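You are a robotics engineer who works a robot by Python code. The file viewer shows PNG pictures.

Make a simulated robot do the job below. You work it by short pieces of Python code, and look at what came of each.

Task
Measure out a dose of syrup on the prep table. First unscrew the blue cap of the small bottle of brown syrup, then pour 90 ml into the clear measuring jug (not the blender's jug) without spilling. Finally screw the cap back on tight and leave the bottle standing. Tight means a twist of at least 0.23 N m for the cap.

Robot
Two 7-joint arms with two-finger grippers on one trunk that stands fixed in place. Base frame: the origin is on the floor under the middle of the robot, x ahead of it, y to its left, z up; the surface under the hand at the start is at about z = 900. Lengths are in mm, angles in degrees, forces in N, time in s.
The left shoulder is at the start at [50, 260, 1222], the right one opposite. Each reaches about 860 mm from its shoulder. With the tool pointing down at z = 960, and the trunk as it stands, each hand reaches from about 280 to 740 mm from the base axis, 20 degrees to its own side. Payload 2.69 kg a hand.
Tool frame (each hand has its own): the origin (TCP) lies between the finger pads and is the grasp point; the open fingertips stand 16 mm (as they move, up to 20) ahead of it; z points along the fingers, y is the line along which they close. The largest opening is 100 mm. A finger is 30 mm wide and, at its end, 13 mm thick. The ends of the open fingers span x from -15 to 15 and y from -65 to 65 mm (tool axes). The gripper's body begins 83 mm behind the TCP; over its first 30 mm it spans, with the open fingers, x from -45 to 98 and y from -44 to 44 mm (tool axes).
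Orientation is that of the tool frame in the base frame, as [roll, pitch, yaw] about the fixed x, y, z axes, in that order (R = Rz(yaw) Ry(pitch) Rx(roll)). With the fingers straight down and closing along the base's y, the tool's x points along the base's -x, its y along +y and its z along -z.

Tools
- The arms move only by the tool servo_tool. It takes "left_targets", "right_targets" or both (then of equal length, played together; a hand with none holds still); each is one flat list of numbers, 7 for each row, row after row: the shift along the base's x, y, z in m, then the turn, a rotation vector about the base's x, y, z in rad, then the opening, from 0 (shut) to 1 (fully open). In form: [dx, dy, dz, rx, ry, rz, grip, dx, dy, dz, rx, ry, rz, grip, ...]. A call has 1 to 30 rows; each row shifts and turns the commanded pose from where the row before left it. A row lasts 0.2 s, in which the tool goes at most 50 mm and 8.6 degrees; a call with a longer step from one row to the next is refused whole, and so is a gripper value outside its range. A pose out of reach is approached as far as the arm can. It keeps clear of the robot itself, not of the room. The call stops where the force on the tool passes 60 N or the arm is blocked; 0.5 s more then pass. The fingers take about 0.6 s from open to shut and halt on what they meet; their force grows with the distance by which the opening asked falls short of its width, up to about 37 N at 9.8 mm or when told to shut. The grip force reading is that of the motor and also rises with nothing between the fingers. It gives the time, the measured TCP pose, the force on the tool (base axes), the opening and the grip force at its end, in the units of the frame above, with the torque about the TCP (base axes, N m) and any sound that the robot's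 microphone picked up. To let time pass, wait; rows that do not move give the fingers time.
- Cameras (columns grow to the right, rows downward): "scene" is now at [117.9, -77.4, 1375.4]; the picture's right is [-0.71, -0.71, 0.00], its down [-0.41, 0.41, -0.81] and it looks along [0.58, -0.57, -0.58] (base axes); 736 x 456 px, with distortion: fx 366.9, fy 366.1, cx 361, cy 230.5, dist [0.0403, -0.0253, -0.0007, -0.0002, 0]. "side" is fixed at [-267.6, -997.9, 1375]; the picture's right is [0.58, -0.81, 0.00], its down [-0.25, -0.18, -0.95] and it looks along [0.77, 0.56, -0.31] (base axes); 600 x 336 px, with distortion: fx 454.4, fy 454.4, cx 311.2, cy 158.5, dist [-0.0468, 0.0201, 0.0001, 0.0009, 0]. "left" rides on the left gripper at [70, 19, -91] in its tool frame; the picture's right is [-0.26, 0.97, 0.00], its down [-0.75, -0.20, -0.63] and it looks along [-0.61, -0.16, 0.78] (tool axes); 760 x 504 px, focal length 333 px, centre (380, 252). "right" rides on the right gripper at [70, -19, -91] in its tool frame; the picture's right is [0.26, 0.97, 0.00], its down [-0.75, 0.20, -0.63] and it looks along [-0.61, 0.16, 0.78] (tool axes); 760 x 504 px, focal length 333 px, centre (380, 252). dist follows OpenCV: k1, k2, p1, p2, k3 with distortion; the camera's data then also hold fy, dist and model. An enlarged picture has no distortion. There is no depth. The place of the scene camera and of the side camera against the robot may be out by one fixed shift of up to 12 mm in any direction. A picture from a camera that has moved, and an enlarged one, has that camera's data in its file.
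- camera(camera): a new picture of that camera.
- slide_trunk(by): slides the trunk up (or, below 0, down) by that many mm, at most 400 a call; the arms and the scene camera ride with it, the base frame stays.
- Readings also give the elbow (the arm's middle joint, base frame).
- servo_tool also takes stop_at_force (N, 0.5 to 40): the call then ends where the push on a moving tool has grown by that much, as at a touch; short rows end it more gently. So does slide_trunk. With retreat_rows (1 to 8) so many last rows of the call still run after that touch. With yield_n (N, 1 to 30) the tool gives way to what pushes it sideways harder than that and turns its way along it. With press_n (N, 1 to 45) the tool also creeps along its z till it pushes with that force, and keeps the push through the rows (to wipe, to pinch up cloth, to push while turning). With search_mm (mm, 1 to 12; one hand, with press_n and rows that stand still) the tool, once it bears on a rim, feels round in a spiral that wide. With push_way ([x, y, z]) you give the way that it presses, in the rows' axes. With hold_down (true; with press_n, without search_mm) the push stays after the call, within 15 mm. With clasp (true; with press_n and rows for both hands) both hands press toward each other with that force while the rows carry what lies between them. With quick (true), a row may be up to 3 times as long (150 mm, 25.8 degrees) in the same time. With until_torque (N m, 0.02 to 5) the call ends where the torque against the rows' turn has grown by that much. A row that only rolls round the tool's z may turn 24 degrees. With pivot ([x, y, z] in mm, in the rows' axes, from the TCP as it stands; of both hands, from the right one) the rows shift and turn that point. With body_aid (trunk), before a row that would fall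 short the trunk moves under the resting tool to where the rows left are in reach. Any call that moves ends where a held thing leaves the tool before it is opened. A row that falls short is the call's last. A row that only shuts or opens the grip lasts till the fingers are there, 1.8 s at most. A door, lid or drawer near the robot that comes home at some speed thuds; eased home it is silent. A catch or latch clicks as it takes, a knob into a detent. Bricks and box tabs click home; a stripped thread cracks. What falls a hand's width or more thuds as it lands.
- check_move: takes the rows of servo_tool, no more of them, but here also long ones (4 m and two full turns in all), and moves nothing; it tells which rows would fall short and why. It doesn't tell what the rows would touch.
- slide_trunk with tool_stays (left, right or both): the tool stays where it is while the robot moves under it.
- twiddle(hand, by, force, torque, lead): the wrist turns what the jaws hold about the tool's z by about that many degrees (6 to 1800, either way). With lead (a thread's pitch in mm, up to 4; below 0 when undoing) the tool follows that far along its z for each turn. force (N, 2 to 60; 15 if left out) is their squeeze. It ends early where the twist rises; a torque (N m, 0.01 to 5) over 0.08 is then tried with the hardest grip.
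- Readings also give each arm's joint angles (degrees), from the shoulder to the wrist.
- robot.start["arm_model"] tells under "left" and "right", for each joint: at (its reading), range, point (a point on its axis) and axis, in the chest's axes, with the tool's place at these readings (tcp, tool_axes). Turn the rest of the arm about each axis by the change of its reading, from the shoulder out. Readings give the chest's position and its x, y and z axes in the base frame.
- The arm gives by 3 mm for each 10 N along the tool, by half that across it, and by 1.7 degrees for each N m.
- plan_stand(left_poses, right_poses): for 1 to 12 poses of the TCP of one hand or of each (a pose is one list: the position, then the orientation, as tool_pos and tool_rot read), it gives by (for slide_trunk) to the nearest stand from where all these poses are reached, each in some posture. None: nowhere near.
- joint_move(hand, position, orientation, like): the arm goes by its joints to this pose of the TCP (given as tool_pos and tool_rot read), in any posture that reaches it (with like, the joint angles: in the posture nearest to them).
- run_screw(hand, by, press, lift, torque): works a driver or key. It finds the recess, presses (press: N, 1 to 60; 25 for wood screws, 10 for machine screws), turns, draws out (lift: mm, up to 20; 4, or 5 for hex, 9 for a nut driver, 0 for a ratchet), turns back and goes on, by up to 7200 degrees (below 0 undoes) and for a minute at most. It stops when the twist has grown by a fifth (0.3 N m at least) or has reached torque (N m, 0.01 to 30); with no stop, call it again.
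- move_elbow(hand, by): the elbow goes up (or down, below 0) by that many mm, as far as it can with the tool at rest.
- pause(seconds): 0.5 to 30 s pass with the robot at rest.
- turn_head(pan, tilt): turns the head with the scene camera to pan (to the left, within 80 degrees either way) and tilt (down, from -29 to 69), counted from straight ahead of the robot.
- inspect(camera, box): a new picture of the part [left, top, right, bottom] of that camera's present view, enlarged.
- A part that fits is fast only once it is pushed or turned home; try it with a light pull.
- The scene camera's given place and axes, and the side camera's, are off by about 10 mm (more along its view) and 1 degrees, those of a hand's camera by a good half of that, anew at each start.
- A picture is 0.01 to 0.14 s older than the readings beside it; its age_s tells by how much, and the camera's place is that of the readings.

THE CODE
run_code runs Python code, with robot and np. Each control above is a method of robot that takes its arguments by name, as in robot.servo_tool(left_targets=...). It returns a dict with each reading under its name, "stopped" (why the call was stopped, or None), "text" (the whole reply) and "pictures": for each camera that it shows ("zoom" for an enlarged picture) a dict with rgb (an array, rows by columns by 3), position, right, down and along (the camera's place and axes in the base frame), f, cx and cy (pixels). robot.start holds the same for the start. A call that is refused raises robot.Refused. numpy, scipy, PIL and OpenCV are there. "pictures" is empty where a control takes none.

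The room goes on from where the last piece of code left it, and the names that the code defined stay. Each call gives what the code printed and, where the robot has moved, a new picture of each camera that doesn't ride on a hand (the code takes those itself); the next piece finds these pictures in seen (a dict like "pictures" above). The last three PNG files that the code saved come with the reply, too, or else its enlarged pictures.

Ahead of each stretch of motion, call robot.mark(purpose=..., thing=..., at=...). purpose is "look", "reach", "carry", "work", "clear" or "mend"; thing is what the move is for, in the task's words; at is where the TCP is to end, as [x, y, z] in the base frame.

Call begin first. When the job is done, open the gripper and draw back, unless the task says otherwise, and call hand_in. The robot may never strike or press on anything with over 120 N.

Request:
begin()

```text
The code runs in /workdir/runs/start0.
time_s: 0.0
left_tool_pos: [370.7, -61.3, 1255.8]
left_tool_rot: [180.0, 0.0, -179.9]
left_force: [0.1, -0.3, -0.4]
left_torque: [0.0, 0.0, 0.05]
left_finger_gap: 100.0
left_grip_force: 0.0
left_joint angles: [123.1, 1.7, -85.8, 82.8, -57.5, 98.4, -95.2]
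left_elbow: [326.1, 250.2, 1404.6]
right_tool_pos: [171.5, -626.0, 1359.6]
right_tool_rot: [179.9, 0.0, 180.0]
right_force: [-0.1, -0.6, -0.1]
right_torque: [-0.01, 0.0, 0.0]
right_finger_gap: 100.1
right_grip_force: 0.0
right_joint angles: [139.6, 8.9, 67.3, 82.5, 41.5, 103.8, 72.0]
right_elbow: [253.2, -327.0, 1473.3]
trunk travel left (down, up): [-280.0, 43.0]
chest position: [1.0, 0.3, 1221.8]
chest axes: [[1.0, 0.0004, 0.0], [-0.0004, 1.0, 0.0], [0.0, 0.0, 1.0]]
head pan, tilt: [-44.9, 35.5]
at 0 s; pictures: scene, side
```

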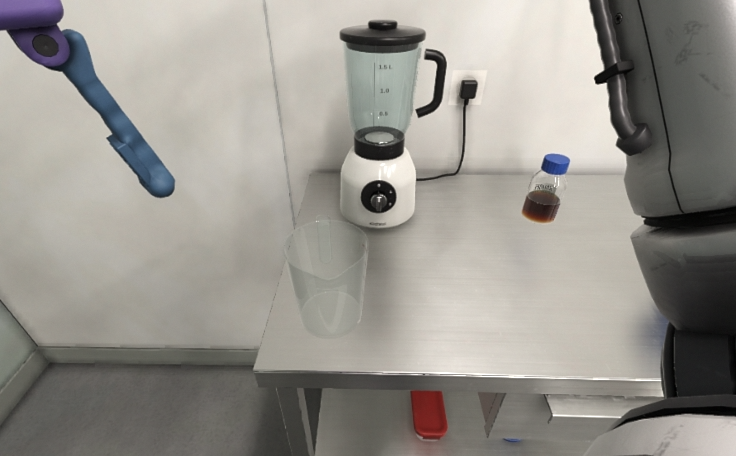

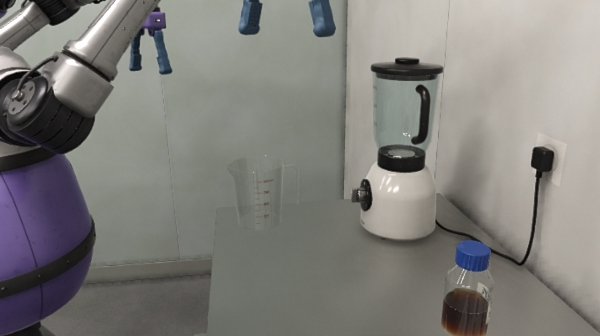

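```python
print(robot.start.keys())
print(robot.start['arm_model'])
from PIL import Image
for k,v in robot.start['pictures'].items():
    print(k,{a:b for a,b in v.items() if a!='rgb'})
r1=robot.inspect(camera='scene',box=[495,140,595,235])
r2=robot.inspect(camera='scene',box=[265,200,395,350])
r3=robot.inspect(camera='side',box=[415,230,525,336])
for i,r in enumerate([r1,r2,r3]):
    z=r['pictures']['zoom']; print(r['text'],{a:b for a,b in z.items() if a!='rgb'},z['rgb'].shape)
    Image.fromarray(z['rgb']).save(f'z{i}.png')
```

```text
dict_keys(['stopped', 'text', 'time_s', 'left_tool_pos', 'left_tool_rot', 'left_force', 'left_torque', 'left_finger_gap', 'left_grip_force', 'left_joint angles', 'left_elbow', 'right_tool_pos', 'right_tool_rot', 'right_force', 'right_torque', 'right_finger_gap', 'right_grip_force', 'right_joint angles', 'right_elbow', 'trunk travel left (down, up)', 'chest position', 'chest axes', 'head pan, tilt', 'pictures', 'arm_model'])
{'left': {'at': [123.11, 1.74, -85.79, 82.8, -57.49, 98.37, -95.19], 'range': [[-66.0, 170.0], [-23.0, 147.0], [-147.0, 147.0], [2.0, 144.0], [-164.0, 164.0], [-115.0, 115.0], [-172.0, 172.0]], 'point': [[50.0, 191.4, 0.0], [50.0, 260.0, 0.0], [132.9, 263.0, 54.0], [326.0, 250.1, 181.7], [351.9, 152.3, 207.3], [371.5, -62.1, 239.0], [371.5, -62.1, 184.0]], 'axis': [[0.0, -1.0, 0.0], [-0.5462, 0.0, 0.8377], [-0.8373, -0.0303, -0.5459], [0.5466, -0.0734, -0.8342], [-0.0902, 0.9852, -0.1458], [0.9958, 0.0912, 0.0001], [-0.0002, 0.0002, 1.0]], 'slides': [False, False, False, False, False, False, False], 'tcp': [371.6, -62.1, 34.0], 'tool_axes': [[-1.0, -0.0007, -0.0002], [-0.0007, 1.0, -0.0002], [0.0002, -0.0002, -1.0]]}, 'right': {'at': [139.57, 8.89, 67.26, 82.48, 41.51, 103.82, 72.02], 'range': [[-66.0, 170.0], [-23.0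, 147.0], [-147.0, 147.0], [2.0, 144.0], [-164.0, 164.0], [-115.0, 115.0], [-172.0, 172.0]], 'point': [[50.0, -191.4, 0.0], [50.0, -260.0, 0.0], [113.4, -275.3, 74.5], [253.7, -329.2, 251.0], [236.7, -424.5, 290.1], [171.5, -625.5, 342.2], [171.5, -625.5, 287.2]], 'axis': [[0.0, -1.0, 0.0], [0.7612, 0.0, -0.6485], [0.6407, -0.1546, 0.7521], [0.6633, -0.382, -0.6435], [-0.2996, -0.9236, 0.2394], [0.9512, -0.3085, 0.0], [-0.0002, -0.0006, -1.0]], 'slides': [False, False, False, False, False, False, False], 'tcp': [171.5, -625.6, 137.2], 'tool_axes': [[-1.0, -0.0002, 0.0002], [-0.0002, 1.0, -0.0006], [-0.0002, -0.0006, -1.0]]}}
scene {'position': array([ 117.9,  -77.4, 1375.4]), 'right': array([-0.7054, -0.7088,  0.    ]), 'down': array([-0.4119,  0.4098, -0.8139]), 'along': array([ 0.5769, -0.5741, -0.581 ]), 'f': 366.9, 'cx': 361.0, 'cy': 230.5, 'fy': 366.1, 'dist': array([ 0.0403, -0.0253, -0.0007, -0.0002,  0.    ]), 'model': 'radial', 'age_s': 0.04}
right {'position': array([ 102.8, -643.4, 1450.2]), 'right': array([-2.589e-01,  9.659e-01, -3.000e-04]), 'down': array([0.7508, 0.2014, 0.6291]), 'along': array([ 0.6077,  0.1626, -0.7774]), 'f': 333.3, 'cx': 380.0, 'cy': 252.0, 'age_s': 0.037}
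left {'position': array([ 301.8,  -43.9, 1347.6]), 'right': array([ 0.2574,  0.9664, -0.002 ]), 'down': array([ 0.7508, -0.1986,  0.63  ]), 'along': array([ 0.6084, -0.1636, -0.7766]), 'f': 333.3, 'cx': 380.0, 'cy': 252.0, 'age_s': 0.02}
side {'position': array([-267.6, -997.9, 1375. ]), 'right': array([ 0.584 , -0.8117,  0.    ]), 'down': array([-0.2484, -0.1787, -0.952 ]), 'along': array([ 0.7728,  0.556 , -0.306 ]), 'f': 454.4, 'cx': 311.2, 'cy': 158.5, 'fy': 454.4, 'dist': array([-0.0468,  0.0201,  0.0001,  0.0009,  0.    ]), 'model': 'radial', 'age_s': 0.019}
4.80 times; it has an f, cx and cy of its own {'position': array([ 117.9,  -77.4, 1375.4]), 'right': array([-0.7054, -0.7088,  0.    ]), 'down': array([-0.4119,  0.4098, -0.8139]), 'along': array([ 0.5769, -0.5741, -0.581 ]), 'f': 1762.8, 'cx': -507.5, 'cy': 432.3, 'age_s': 0.04} (454, 736, 3)
3.03 times; it has an f, cx and cy of its own {'position': array([ 117.9,  -77.4, 1375.4]), 'right': array([-0.7054, -0.7088,  0.    ]), 'down': array([-0.4119,  0.4098, -0.8139]), 'along': array([ 0.5769, -0.5741, -0.581 ]), 'f': 1112.1, 'cx': 461.4, 'cy': 92.5, 'age_s': 0.04} (454, 736, 3)
3.06 times; it has an f, cx and cy of its own {'position': array([-267.6, -997.9, 1375. ]), 'right': array([ 0.584 , -0.8117,  0.    ]), 'down': array([-0.2484, -0.1787, -0.952 ]), 'along': array([ 0.7728,  0.556 , -0.306 ]), 'f': 1392.7, 'cx': -191.6, 'cy': -219.8, 'age_s': 0.019} (332, 600, 3)
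at 0 s; pictures: z0.png, z1.png, z2.png
```

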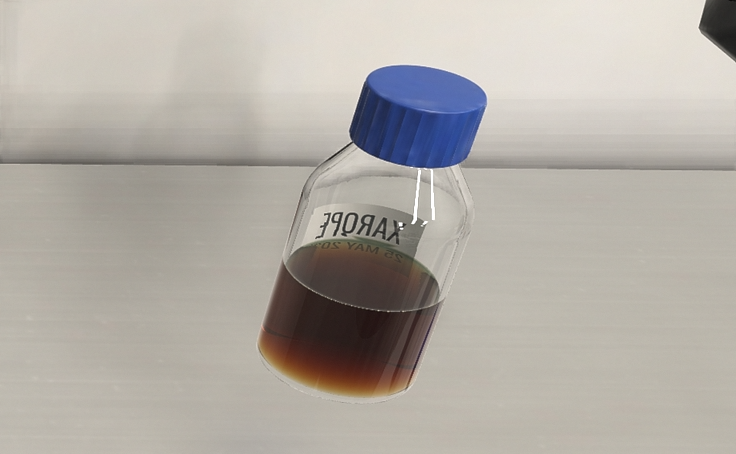

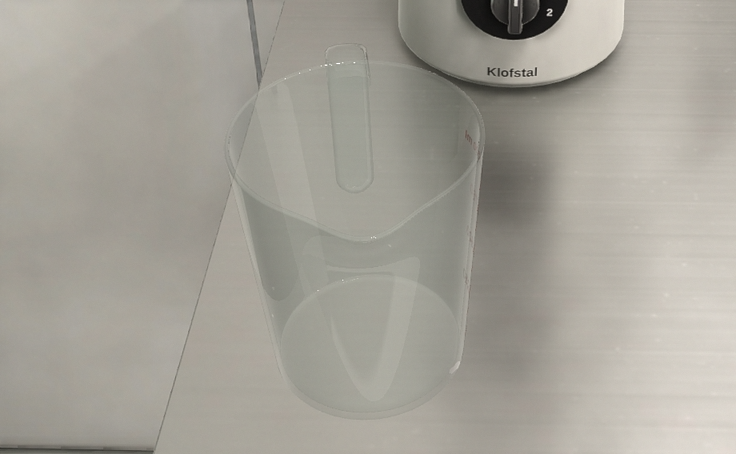

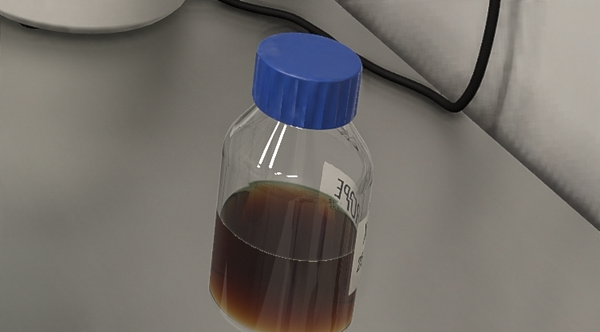

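```python
r4=robot.inspect(camera='side',box=[215,148,315,240])
z=r4['pictures']['zoom']; print(r4['text'],{a:b for a,b in z.items() if a!='rgb'},z['rgb'].shape)
Image.fromarray(z['rgb']).resize((1200,664),Image.LANCZOS).save('z0.png')
L=robot.camera(camera='left')['pictures']['left'];R=robot.camera(camera='right')['pictures']['right']
Image.fromarray(L['rgb']).save('z1.png');Image.fromarray(R['rgb']).save('z2.png')
```

```text
3.60 times; it has an f, cx and cy of its own {'position': array([-267.6, -997.9, 1375. ]), 'right': array([ 0.584 , -0.8117,  0.    ]), 'down': array([-0.2484, -0.1787, -0.952 ]), 'along': array([ 0.7728,  0.556 , -0.306 ]), 'f': 1633.7, 'cx': 466.7, 'cy': 37.6, 'age_s': 0.019} (332, 600, 3)
at 0 s; pictures: z0.png, z1.png, z2.png
```

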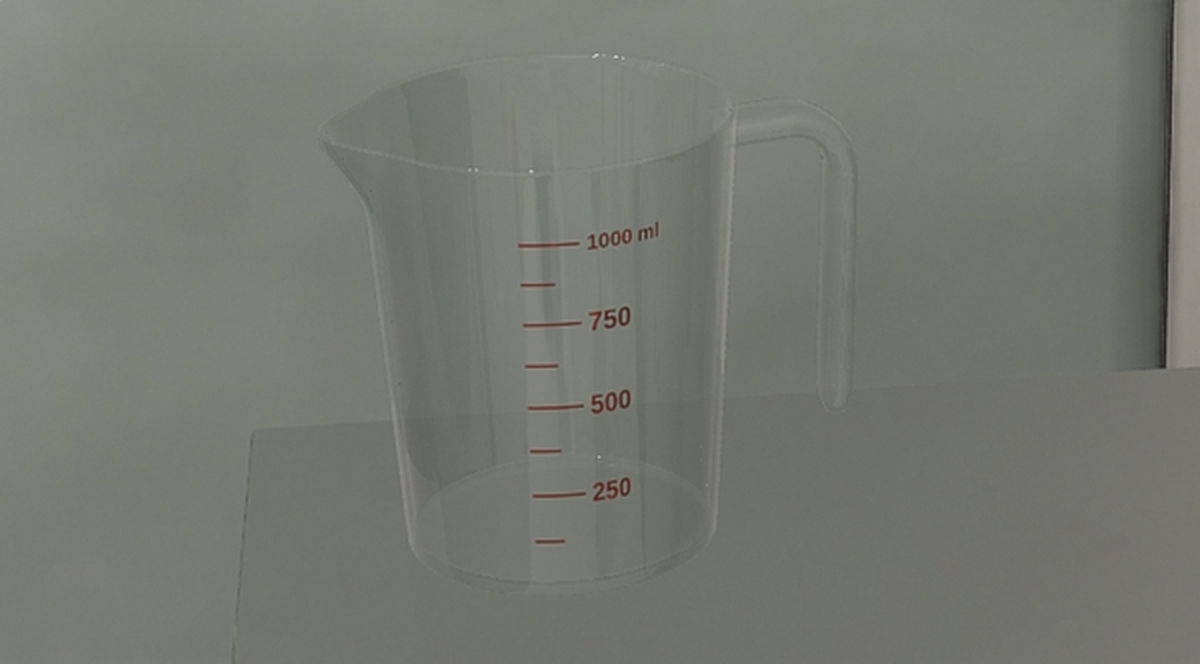

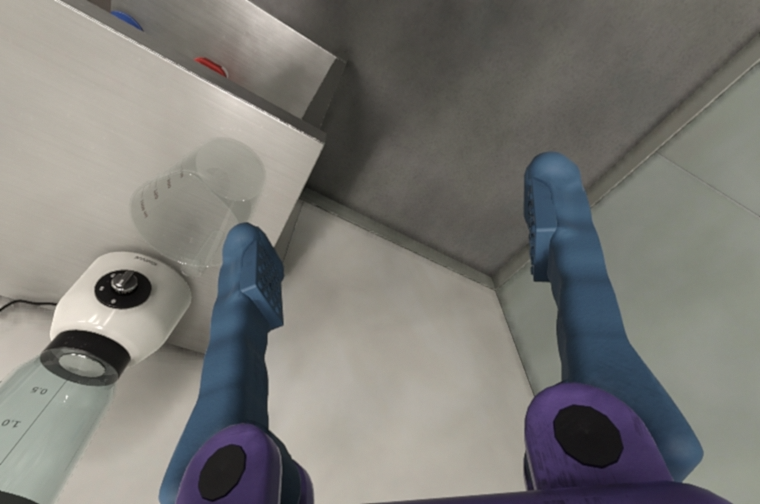

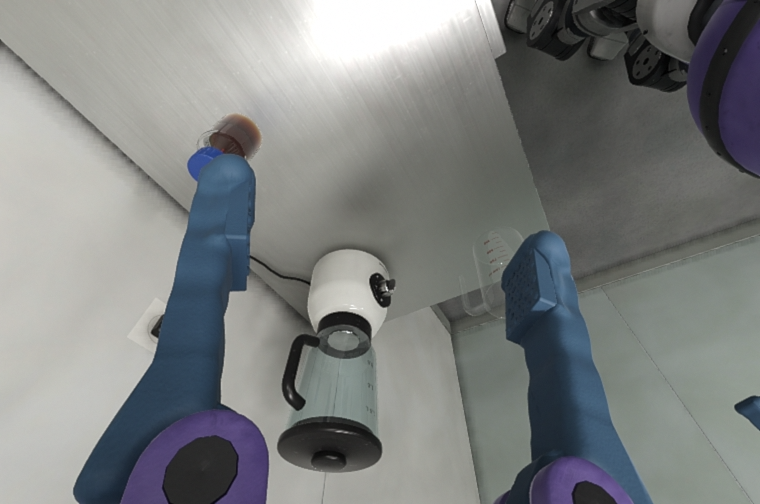

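```python
import cv2
from scipy.spatial.transform import Rotation as Rot
from scipy.optimize import least_squares
np.set_printoptions(precision=2,suppress=True,linewidth=160)
def ray(c,u,v):
    if 'dist' in c:
        K=np.array([[c['f'],0,c['cx']],[0,c.get('fy',c['f']),c['cy']],[0,0,1]])
        x,y=cv2.undistortPoints(np.array([[[u,v]]],float),K,np.array(c['dist']))[0,0]
    else: x,y=(u-c['cx'])/c['f'],(v-c['cy'])/c['f']
    d=x*np.array(c['right'])+y*np.array(c['down'])+np.array(c['along'])
    return np.array(c['position'],float),d/np.linalg.norm(d)
def proj(c,P):
    P=np.atleast_2d(P)-np.array(c['position'])
    x=P@np.array(c['right']);y=P@np.array(c['down']);z=P@np.array(c['along'])
    x=x/z;y=y/z
    if 'dist' in c:
        k1,k2,p1,p2,k3=c['dist'];r2=x*x+y*y;k=1+k1*r2+k2*r2*r2+k3*r2**3
        x,y=x*k+2*p1*x*y+p2*(r2+2*x*x),y*k+p1*(r2+2*y*y)+2*p2*x*y
    return np.c_[c['f']*x+c['cx'],c.get('fy',c['f'])*y+c['cy']]
def onz(c,u,v,z):
    p,d=ray(c,u,v);return p+d*(z-p[2])/d[2]
def tri(obs):
    A=np.zeros((3,3));b=np.zeros(3);rs=[]
    for c,u,v in obs:
        p,d=ray(c,u,v);M=np.eye(3)-np.outer(d,d);A+=M;b+=M@p;rs.append((p,M))
    X=np.linalg.solve(A,b)
    return X,[round(np.linalg.norm(M@(X-p)),1) for p,M in rs]
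S0=robot.start['pictures']['scene'];D0=robot.start['pictures']['side']
Z1,Z2,Z3,Z4=[r['pictures']['zoom'] for r in (r1,r2,r3,r4)]
print('cap top',tri([(Z1,427,89),(Z3,310,56)]))
print('cap top',tri([(Z1,427,89),(Z3,310,56),(R,203,166)]))
print('liquid',tri([(Z1,362,274),(Z3,287,221)]))
print('jug bottom',tri([(Z2,371,347),(Z4,563/2,524/2)]))
print('jug spout',tri([(Z2,368,240),(Z4,319/2,131/2)]))
print('table corner',tri([(S0,253,371),(Z4,253/2,431/2),(L,325,143)]))
for z in (900,880,860,850):
    print(z,'corner',onz(S0,253,371,z),onz(S0,660,380,z),onz(S0,310,173,z),onz(S0,620,174,z), onz(Z4,253/2,431/2,z),onz(L,325,143,z))
print('blender top',tri([(S0,382,23),(D0,406,60),(R,328,463)]))
print('knob',tri([(S0,379,203),(D0,355,196),(R,392,287),(L,126,279)]))
```

```text
cap top (array([ 330.88, -851.57, 1057.9 ]), [np.float64(0.2), np.float64(0.2)])
cap top (array([ 334.5 , -834.98, 1055.37]), [np.float64(11.1), np.float64(15.3), np.float64(21.1)])
liquid (array([ 332.08, -849.92,  967.39]), [np.float64(0.5), np.float64(0.5)])
jug bottom (array([ 446.78, -334.58,  909.85]), [np.float64(1.1), np.float64(1.1)])
jug spout (array([ 390.35, -292.97, 1052.92]), [np.float64(0.2), np.float64(0.2)])
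table corner (array([ 452.84, -177.59,  897.48]), [np.float64(12.6), np.float64(4.6), np.float64(15.2)])
900 corner [ 451.85 -189.9   900.  ] [  36.61 -589.04  900.  ] [ 893.   -643.54  900.  ] [  271.98 -1251.79   900.  ] [ 456.08 -179.81  900.  ] [ 447.79 -161.52  900.  ]
880 corner [ 465.9  -194.64  880.  ] [  33.19 -610.57  880.  ] [ 925.6  -667.36  880.  ] [  278.46 -1301.19   880.  ] [ 486.55 -145.36  880.  ] [ 454.31 -166.77  880.  ]
860 corner [ 479.95 -199.37  860.  ] [  29.77 -632.09  860.  ] [ 958.21 -691.18  860.  ] [  284.95 -1350.6    860.  ] [ 517.02 -110.92  860.  ] [ 460.84 -172.03  860.  ]
850 corner [ 486.97 -201.74  850.  ] [  28.06 -642.85  850.  ] [ 974.52 -703.09  850.  ] [  288.19 -1375.3    850.  ] [532.25 -93.69 850.  ] [ 464.1  -174.66  850.  ]
blender top (array([ 595.19, -597.44, 1289.26]), [np.float64(9.3), np.float64(13.7), np.float64(15.7)])
knob (array([ 537.98, -520.74,  991.43]), [np.float64(21.0), np.float64(14.1), np.float64(17.6), np.float64(16.8)])
at 0 s; pictures: none, as the robot has not moved
```

```python
def zoom(cam,box,name=None,scale=2):
    r=robot.inspect(camera=cam,box=[int(b) for b in box]); z=r['pictures']['zoom']
    if name:
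        im=Image.fromarray(z['rgb']); im.resize((im.width*scale,im.height*scale),Image.LANCZOS).save(name)
    return z
B1=zoom('scene',[508,150,584,226],'z0.png')
B2=zoom('side',[440,236,500,336],'z1.png')
B3=zoom('right',[170,105,280,190],'z2.png')
for z in (B1,B2,B3): print(z['f'],z['cx'],z['cy'],z['rgb'].shape)
```

```text
2202.6 -732.5 480.3 (454, 736, 3)
1480.8 -222.1 -253.7 (332, 600, 3)
1976.5 1299.1 871.6 (504, 760, 3)
at 0 s; pictures: z0.png, z1.png, z2.png
```

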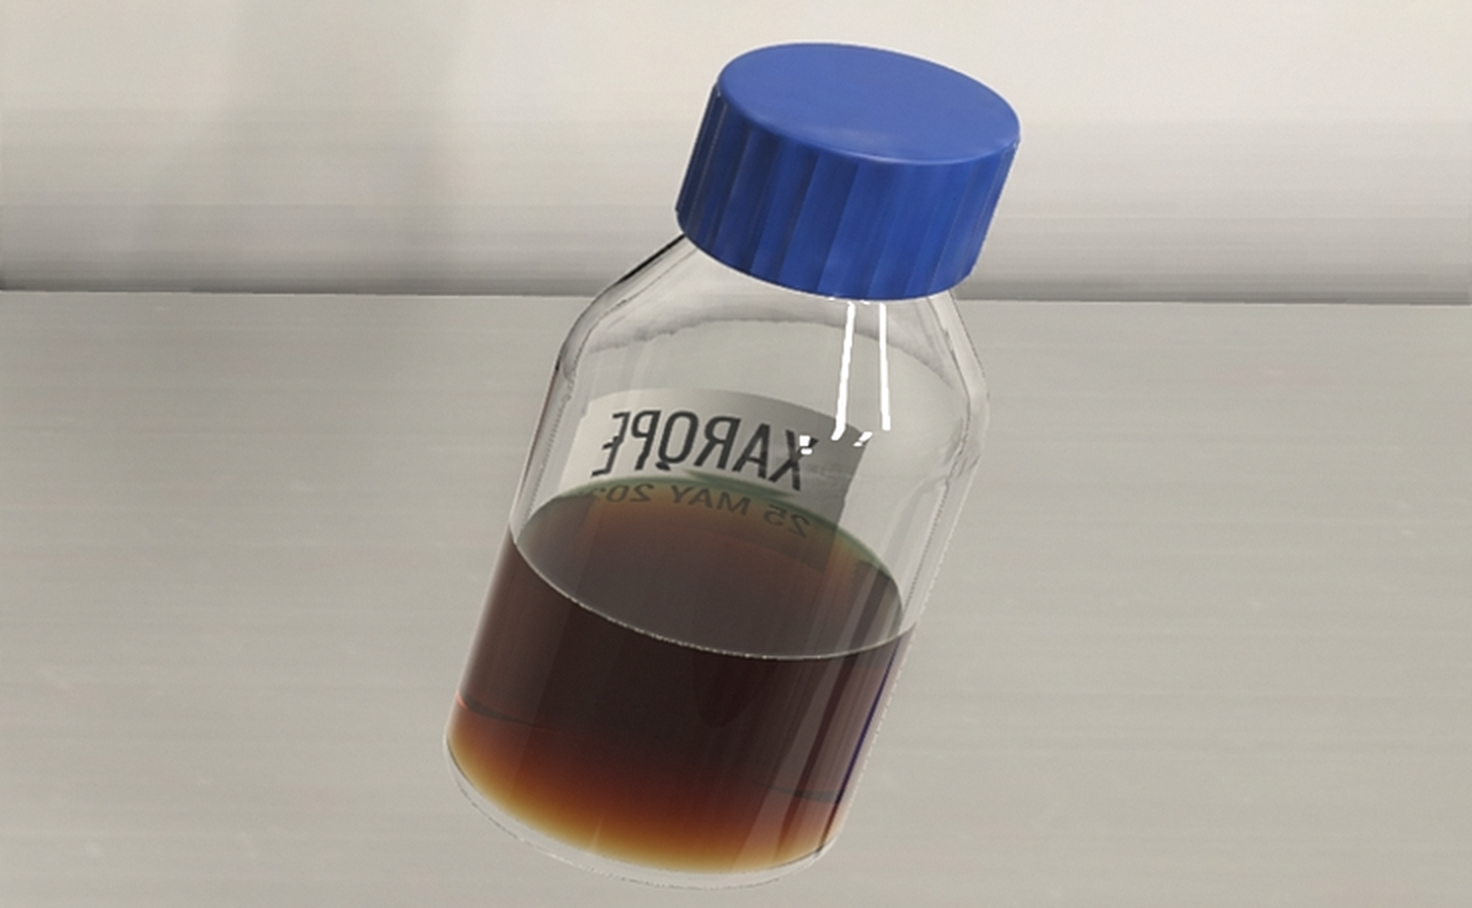

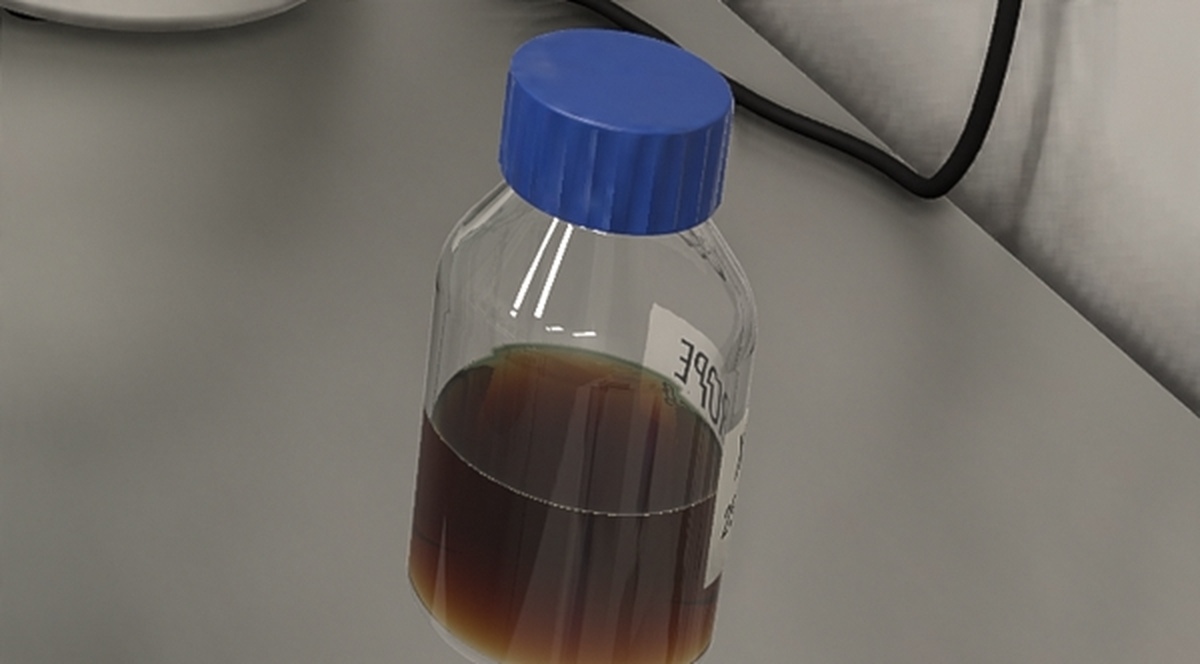

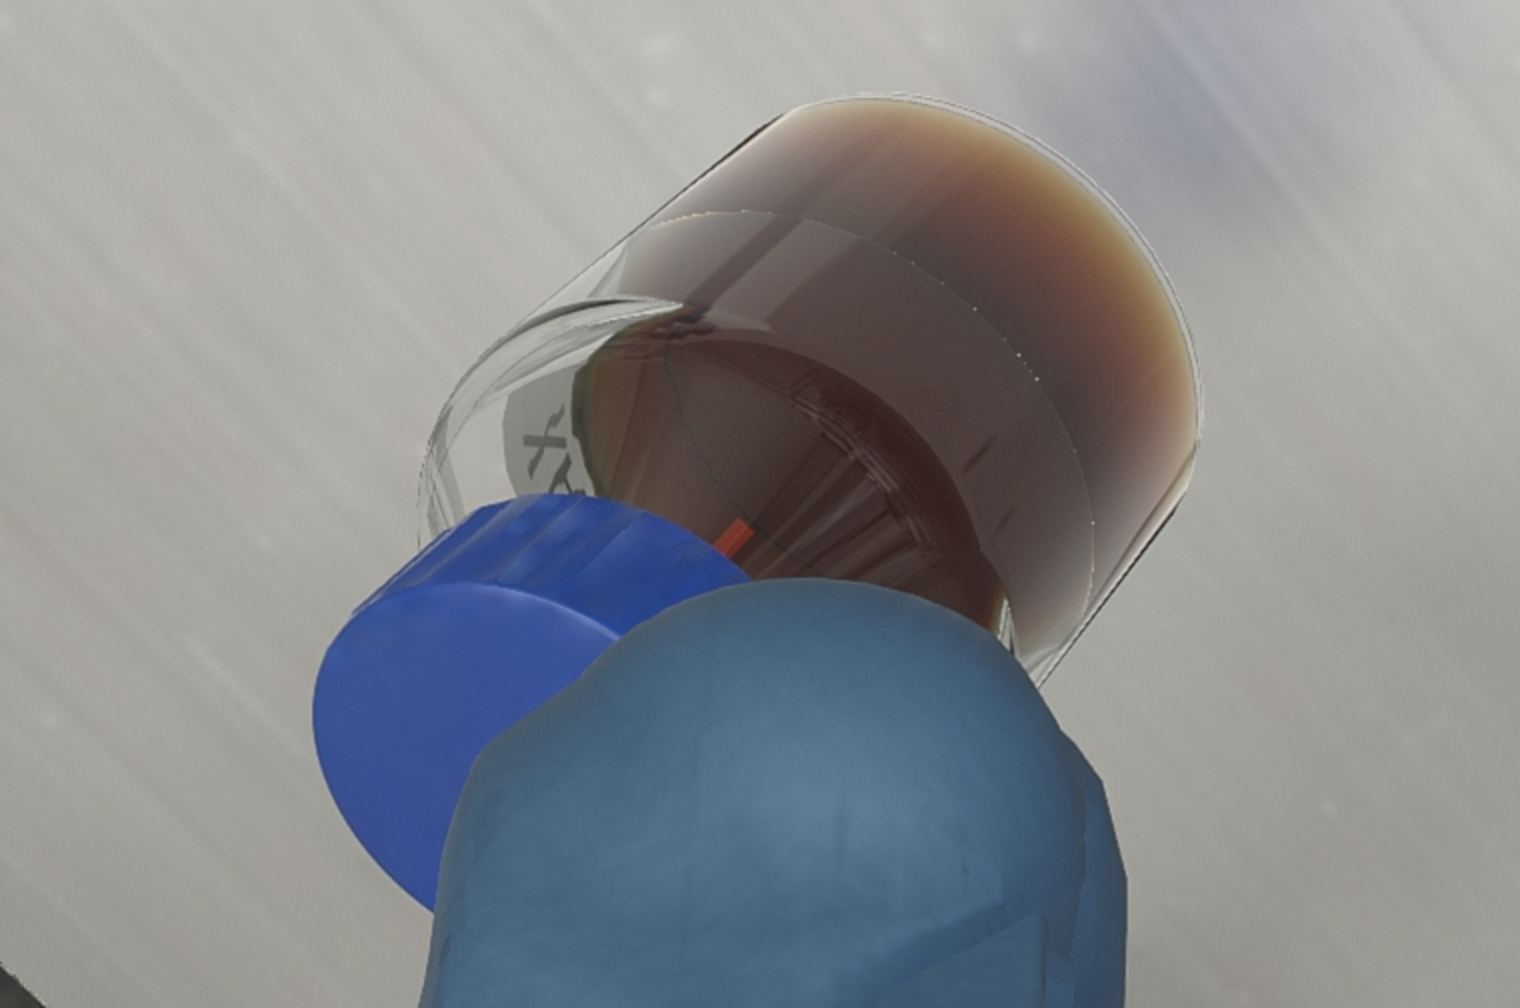

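```python
def circ_res(c,pts,x,y,z,r,s=2):
    P=np.array([onz(c,(u+.5)/s-.5,(v+.5)/s-.5,z) for u,v in pts]); return np.hypot(P[:,0]-x,P[:,1]-y)-r
obs={'ct':[(B1,[(716,88),(740,56),(815,42),(900,53),(980,86),(1020,130),(985,156),(915,163),(820,149),(750,122)]),(B2,[(510,68),(530,40),(590,28),(660,38),(715,67),(733,97),(715,123),(650,134),(580,122),(530,98)])],
'cb':[(B1,[(677,212),(690,240),(760,280),(830,298),(880,301),(940,294),(972,272)]),(B2,[(500,165),(520,198),(570,224),(650,235),(700,224),(722,200)])],
'lq':[(B1,[(515,542),(570,597),(660,637),(770,657),(850,653),(892,640)]),(B2,[(430,420),(460,458),(530,497),(620,514),(680,509),(716,495)])],
'lb':[(B1,[(450,745),(480,790),(560,838),(640,863),(720,872),(790,862)])],
'bt':[(B1,[(445,750),(470,800),(540,848),(620,877),(710,888),(790,876),(825,853)])]}
keys=list(obs)
def f(p):
    out=[]
    for i,k in enumerate(keys):
        for c,pts in obs[k]: out+=list(circ_res(c,pts,p[0],p[1],p[2+2*i],p[3+2*i]))
    return out
s=least_squares(f,[331,-851,1058,27,1030,27,967,38,905,38,900,40]);print(s.x,np.std(s.fun))
o3={'ct':[(313,715),(330,645),(380,600),(460,583),(550,600),(615,635),(330,795),(380,865),(430,910)],'lq':[(650,226),(745,211),(850,232),(943,283),(1018,354),(1075,450),(1093,523),(1090,590)],'bt':[(810,104),(900,93),(1000,119),(1100,190),(1170,285),(1202,400)]}
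for k,pts in o3.items():
    i=keys.index(k)
    t=least_squares(lambda p:circ_res(B3,pts,p[0],p[1],s.x[2+2*i],p[2]),[331,-851,30]);print(k,t.x,np.std(t.fun))
F1=zoom('side',[230,0,350,60],'z0.png')
F2=zoom('side',[110,20,200,85],'z1.png')
F3=zoom('scene',[90,120,200,210],'z2.png')
def Rm(rot): return Rot.from_euler('xyz',rot,degrees=True).as_matrix()
st=robot.start
for c,h in ((F1,'right'),(F2,'left'),(F3,'left')):
    T=np.array(st[h+'_tool_pos']);M=Rm(st[h+'_tool_rot'])
    print(h,2*proj(c,[T+M@[0,57,16],T+M@[0,-57,16]]))
```

```text
[ 331.62 -850.36 1057.98   23.67 1032.62   23.22  967.97   32.35  922.95   34.69  919.12   34.41] 1.1061448457675673
ct [-251327.05 -469515.27  531985.76] 7.682506302307703
lq [ 342.43 -809.65   33.72] 0.022534127278191655
bt [ 342.87 -809.35   33.47] 0.13770653200242478
right [[107.76 417.18]
 [819.96 449.52]]
left [[365.49 534.86]
 [663.98 571.43]]
left [[-1792.8   1852.  ]
 [  658.05   954.2 ]]
at 0 s; pictures: z0.png, z1.png, z2.png
```

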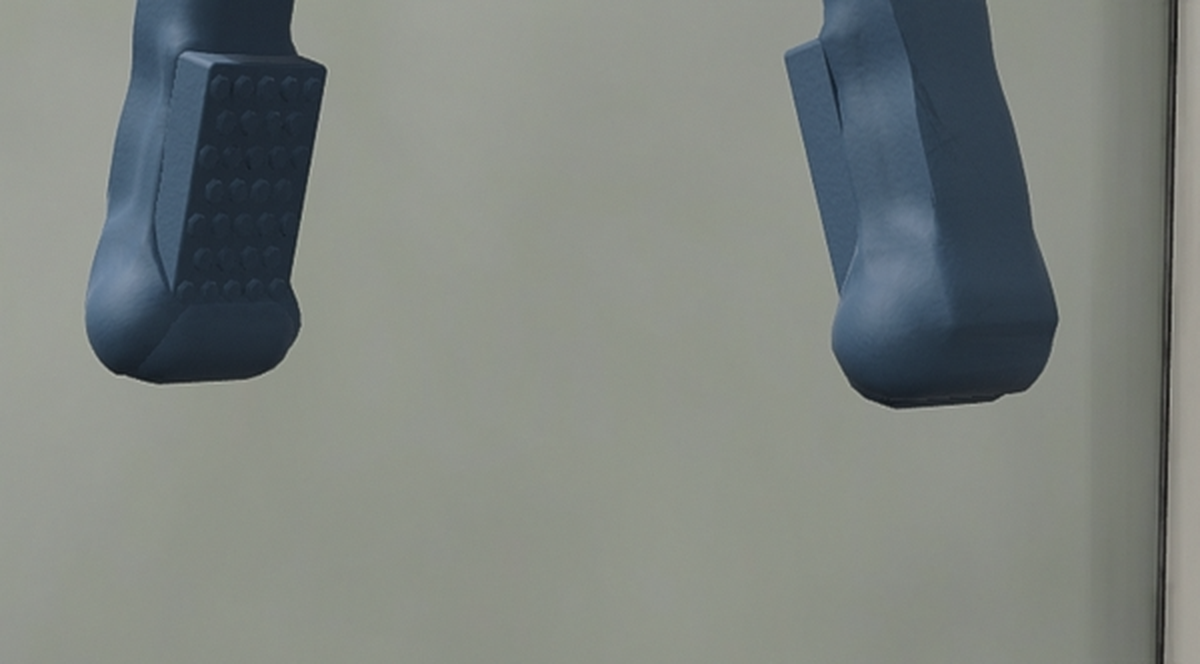

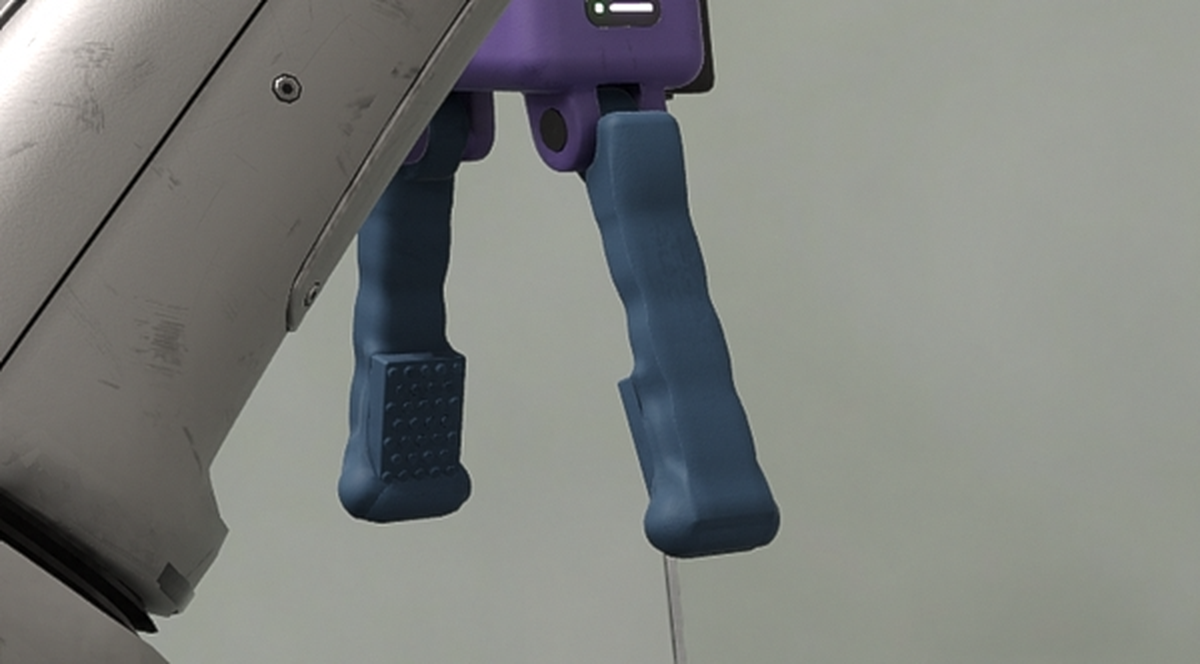

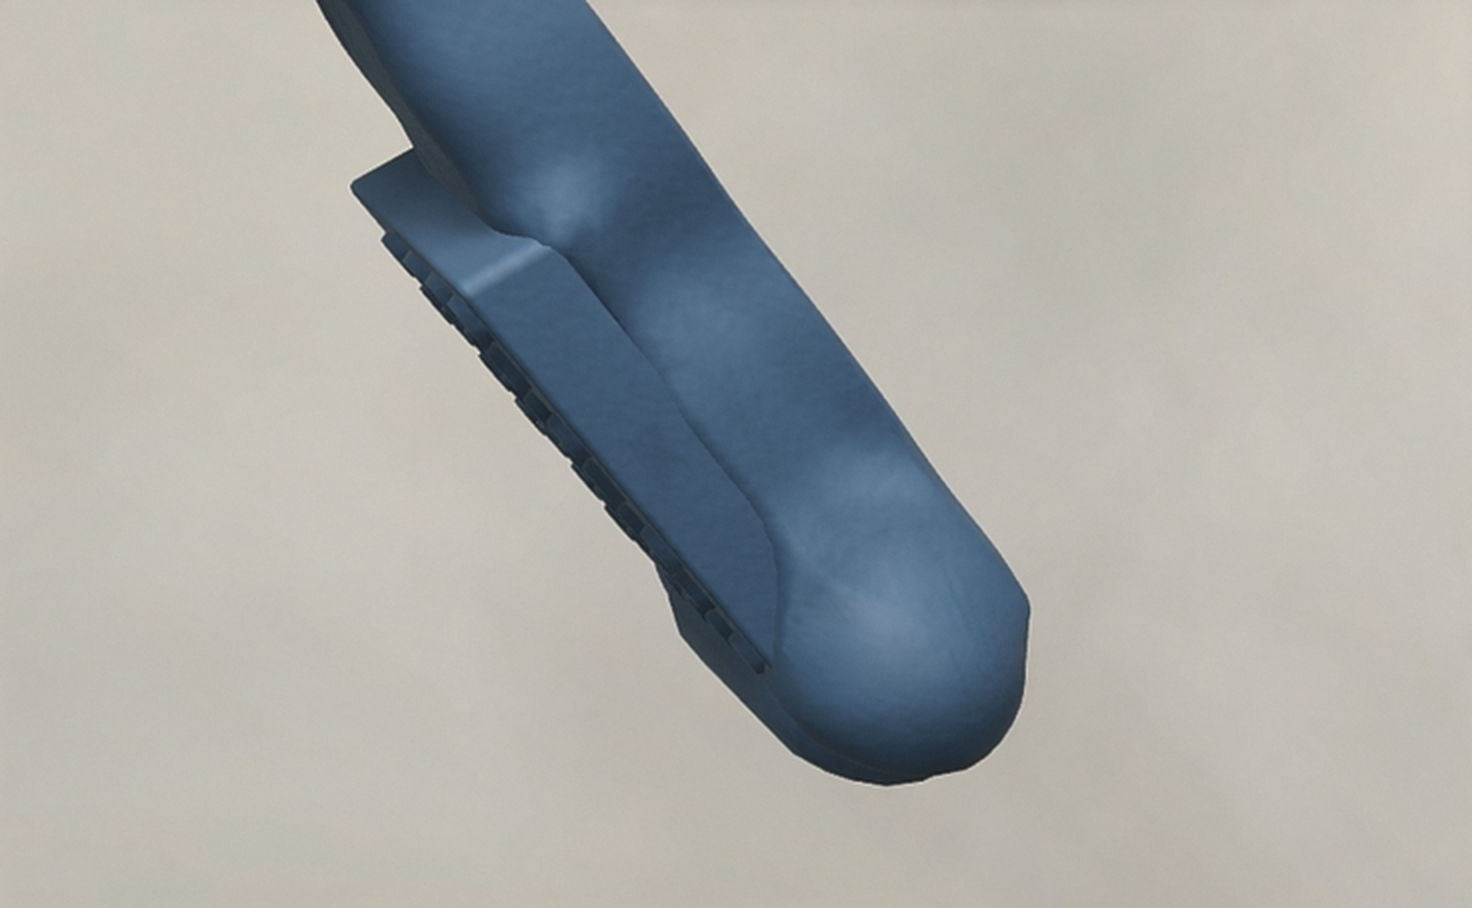

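```python
def sheet(zs,name,cols=2):
    W=760;H=504;rows=(len(zs)+cols-1)//cols
    im=Image.new('RGB',(W*cols,H*rows))
    for i,z in enumerate(zs): im.paste(Image.fromarray(z['rgb']),(W*(i%cols),H*(i//cols)))
    im.save(name)
def zc(cam,u,v,w=50,h=30): return zoom(cam,[u-w,v-h,u+w,v+h])
A=[zc('scene',262,365),zc('side',216,212,40,25),zc('left',318,140),zc('right',500,262)]
Bk=[zc('scene',468,88),zc('side',550,160,40,30),zc('right',150,325),zc('left',165,195)]
C=[zc('scene',382,35),zc('side',406,72,40,25),zc('right',329,450),zc('scene',325,185)]
sheet(A,'z0.png');sheet(Bk,'z1.png');sheet(C,'z2.png')
```

```text
at 0 s; pictures: z0.png, z1.png, z2.png
```

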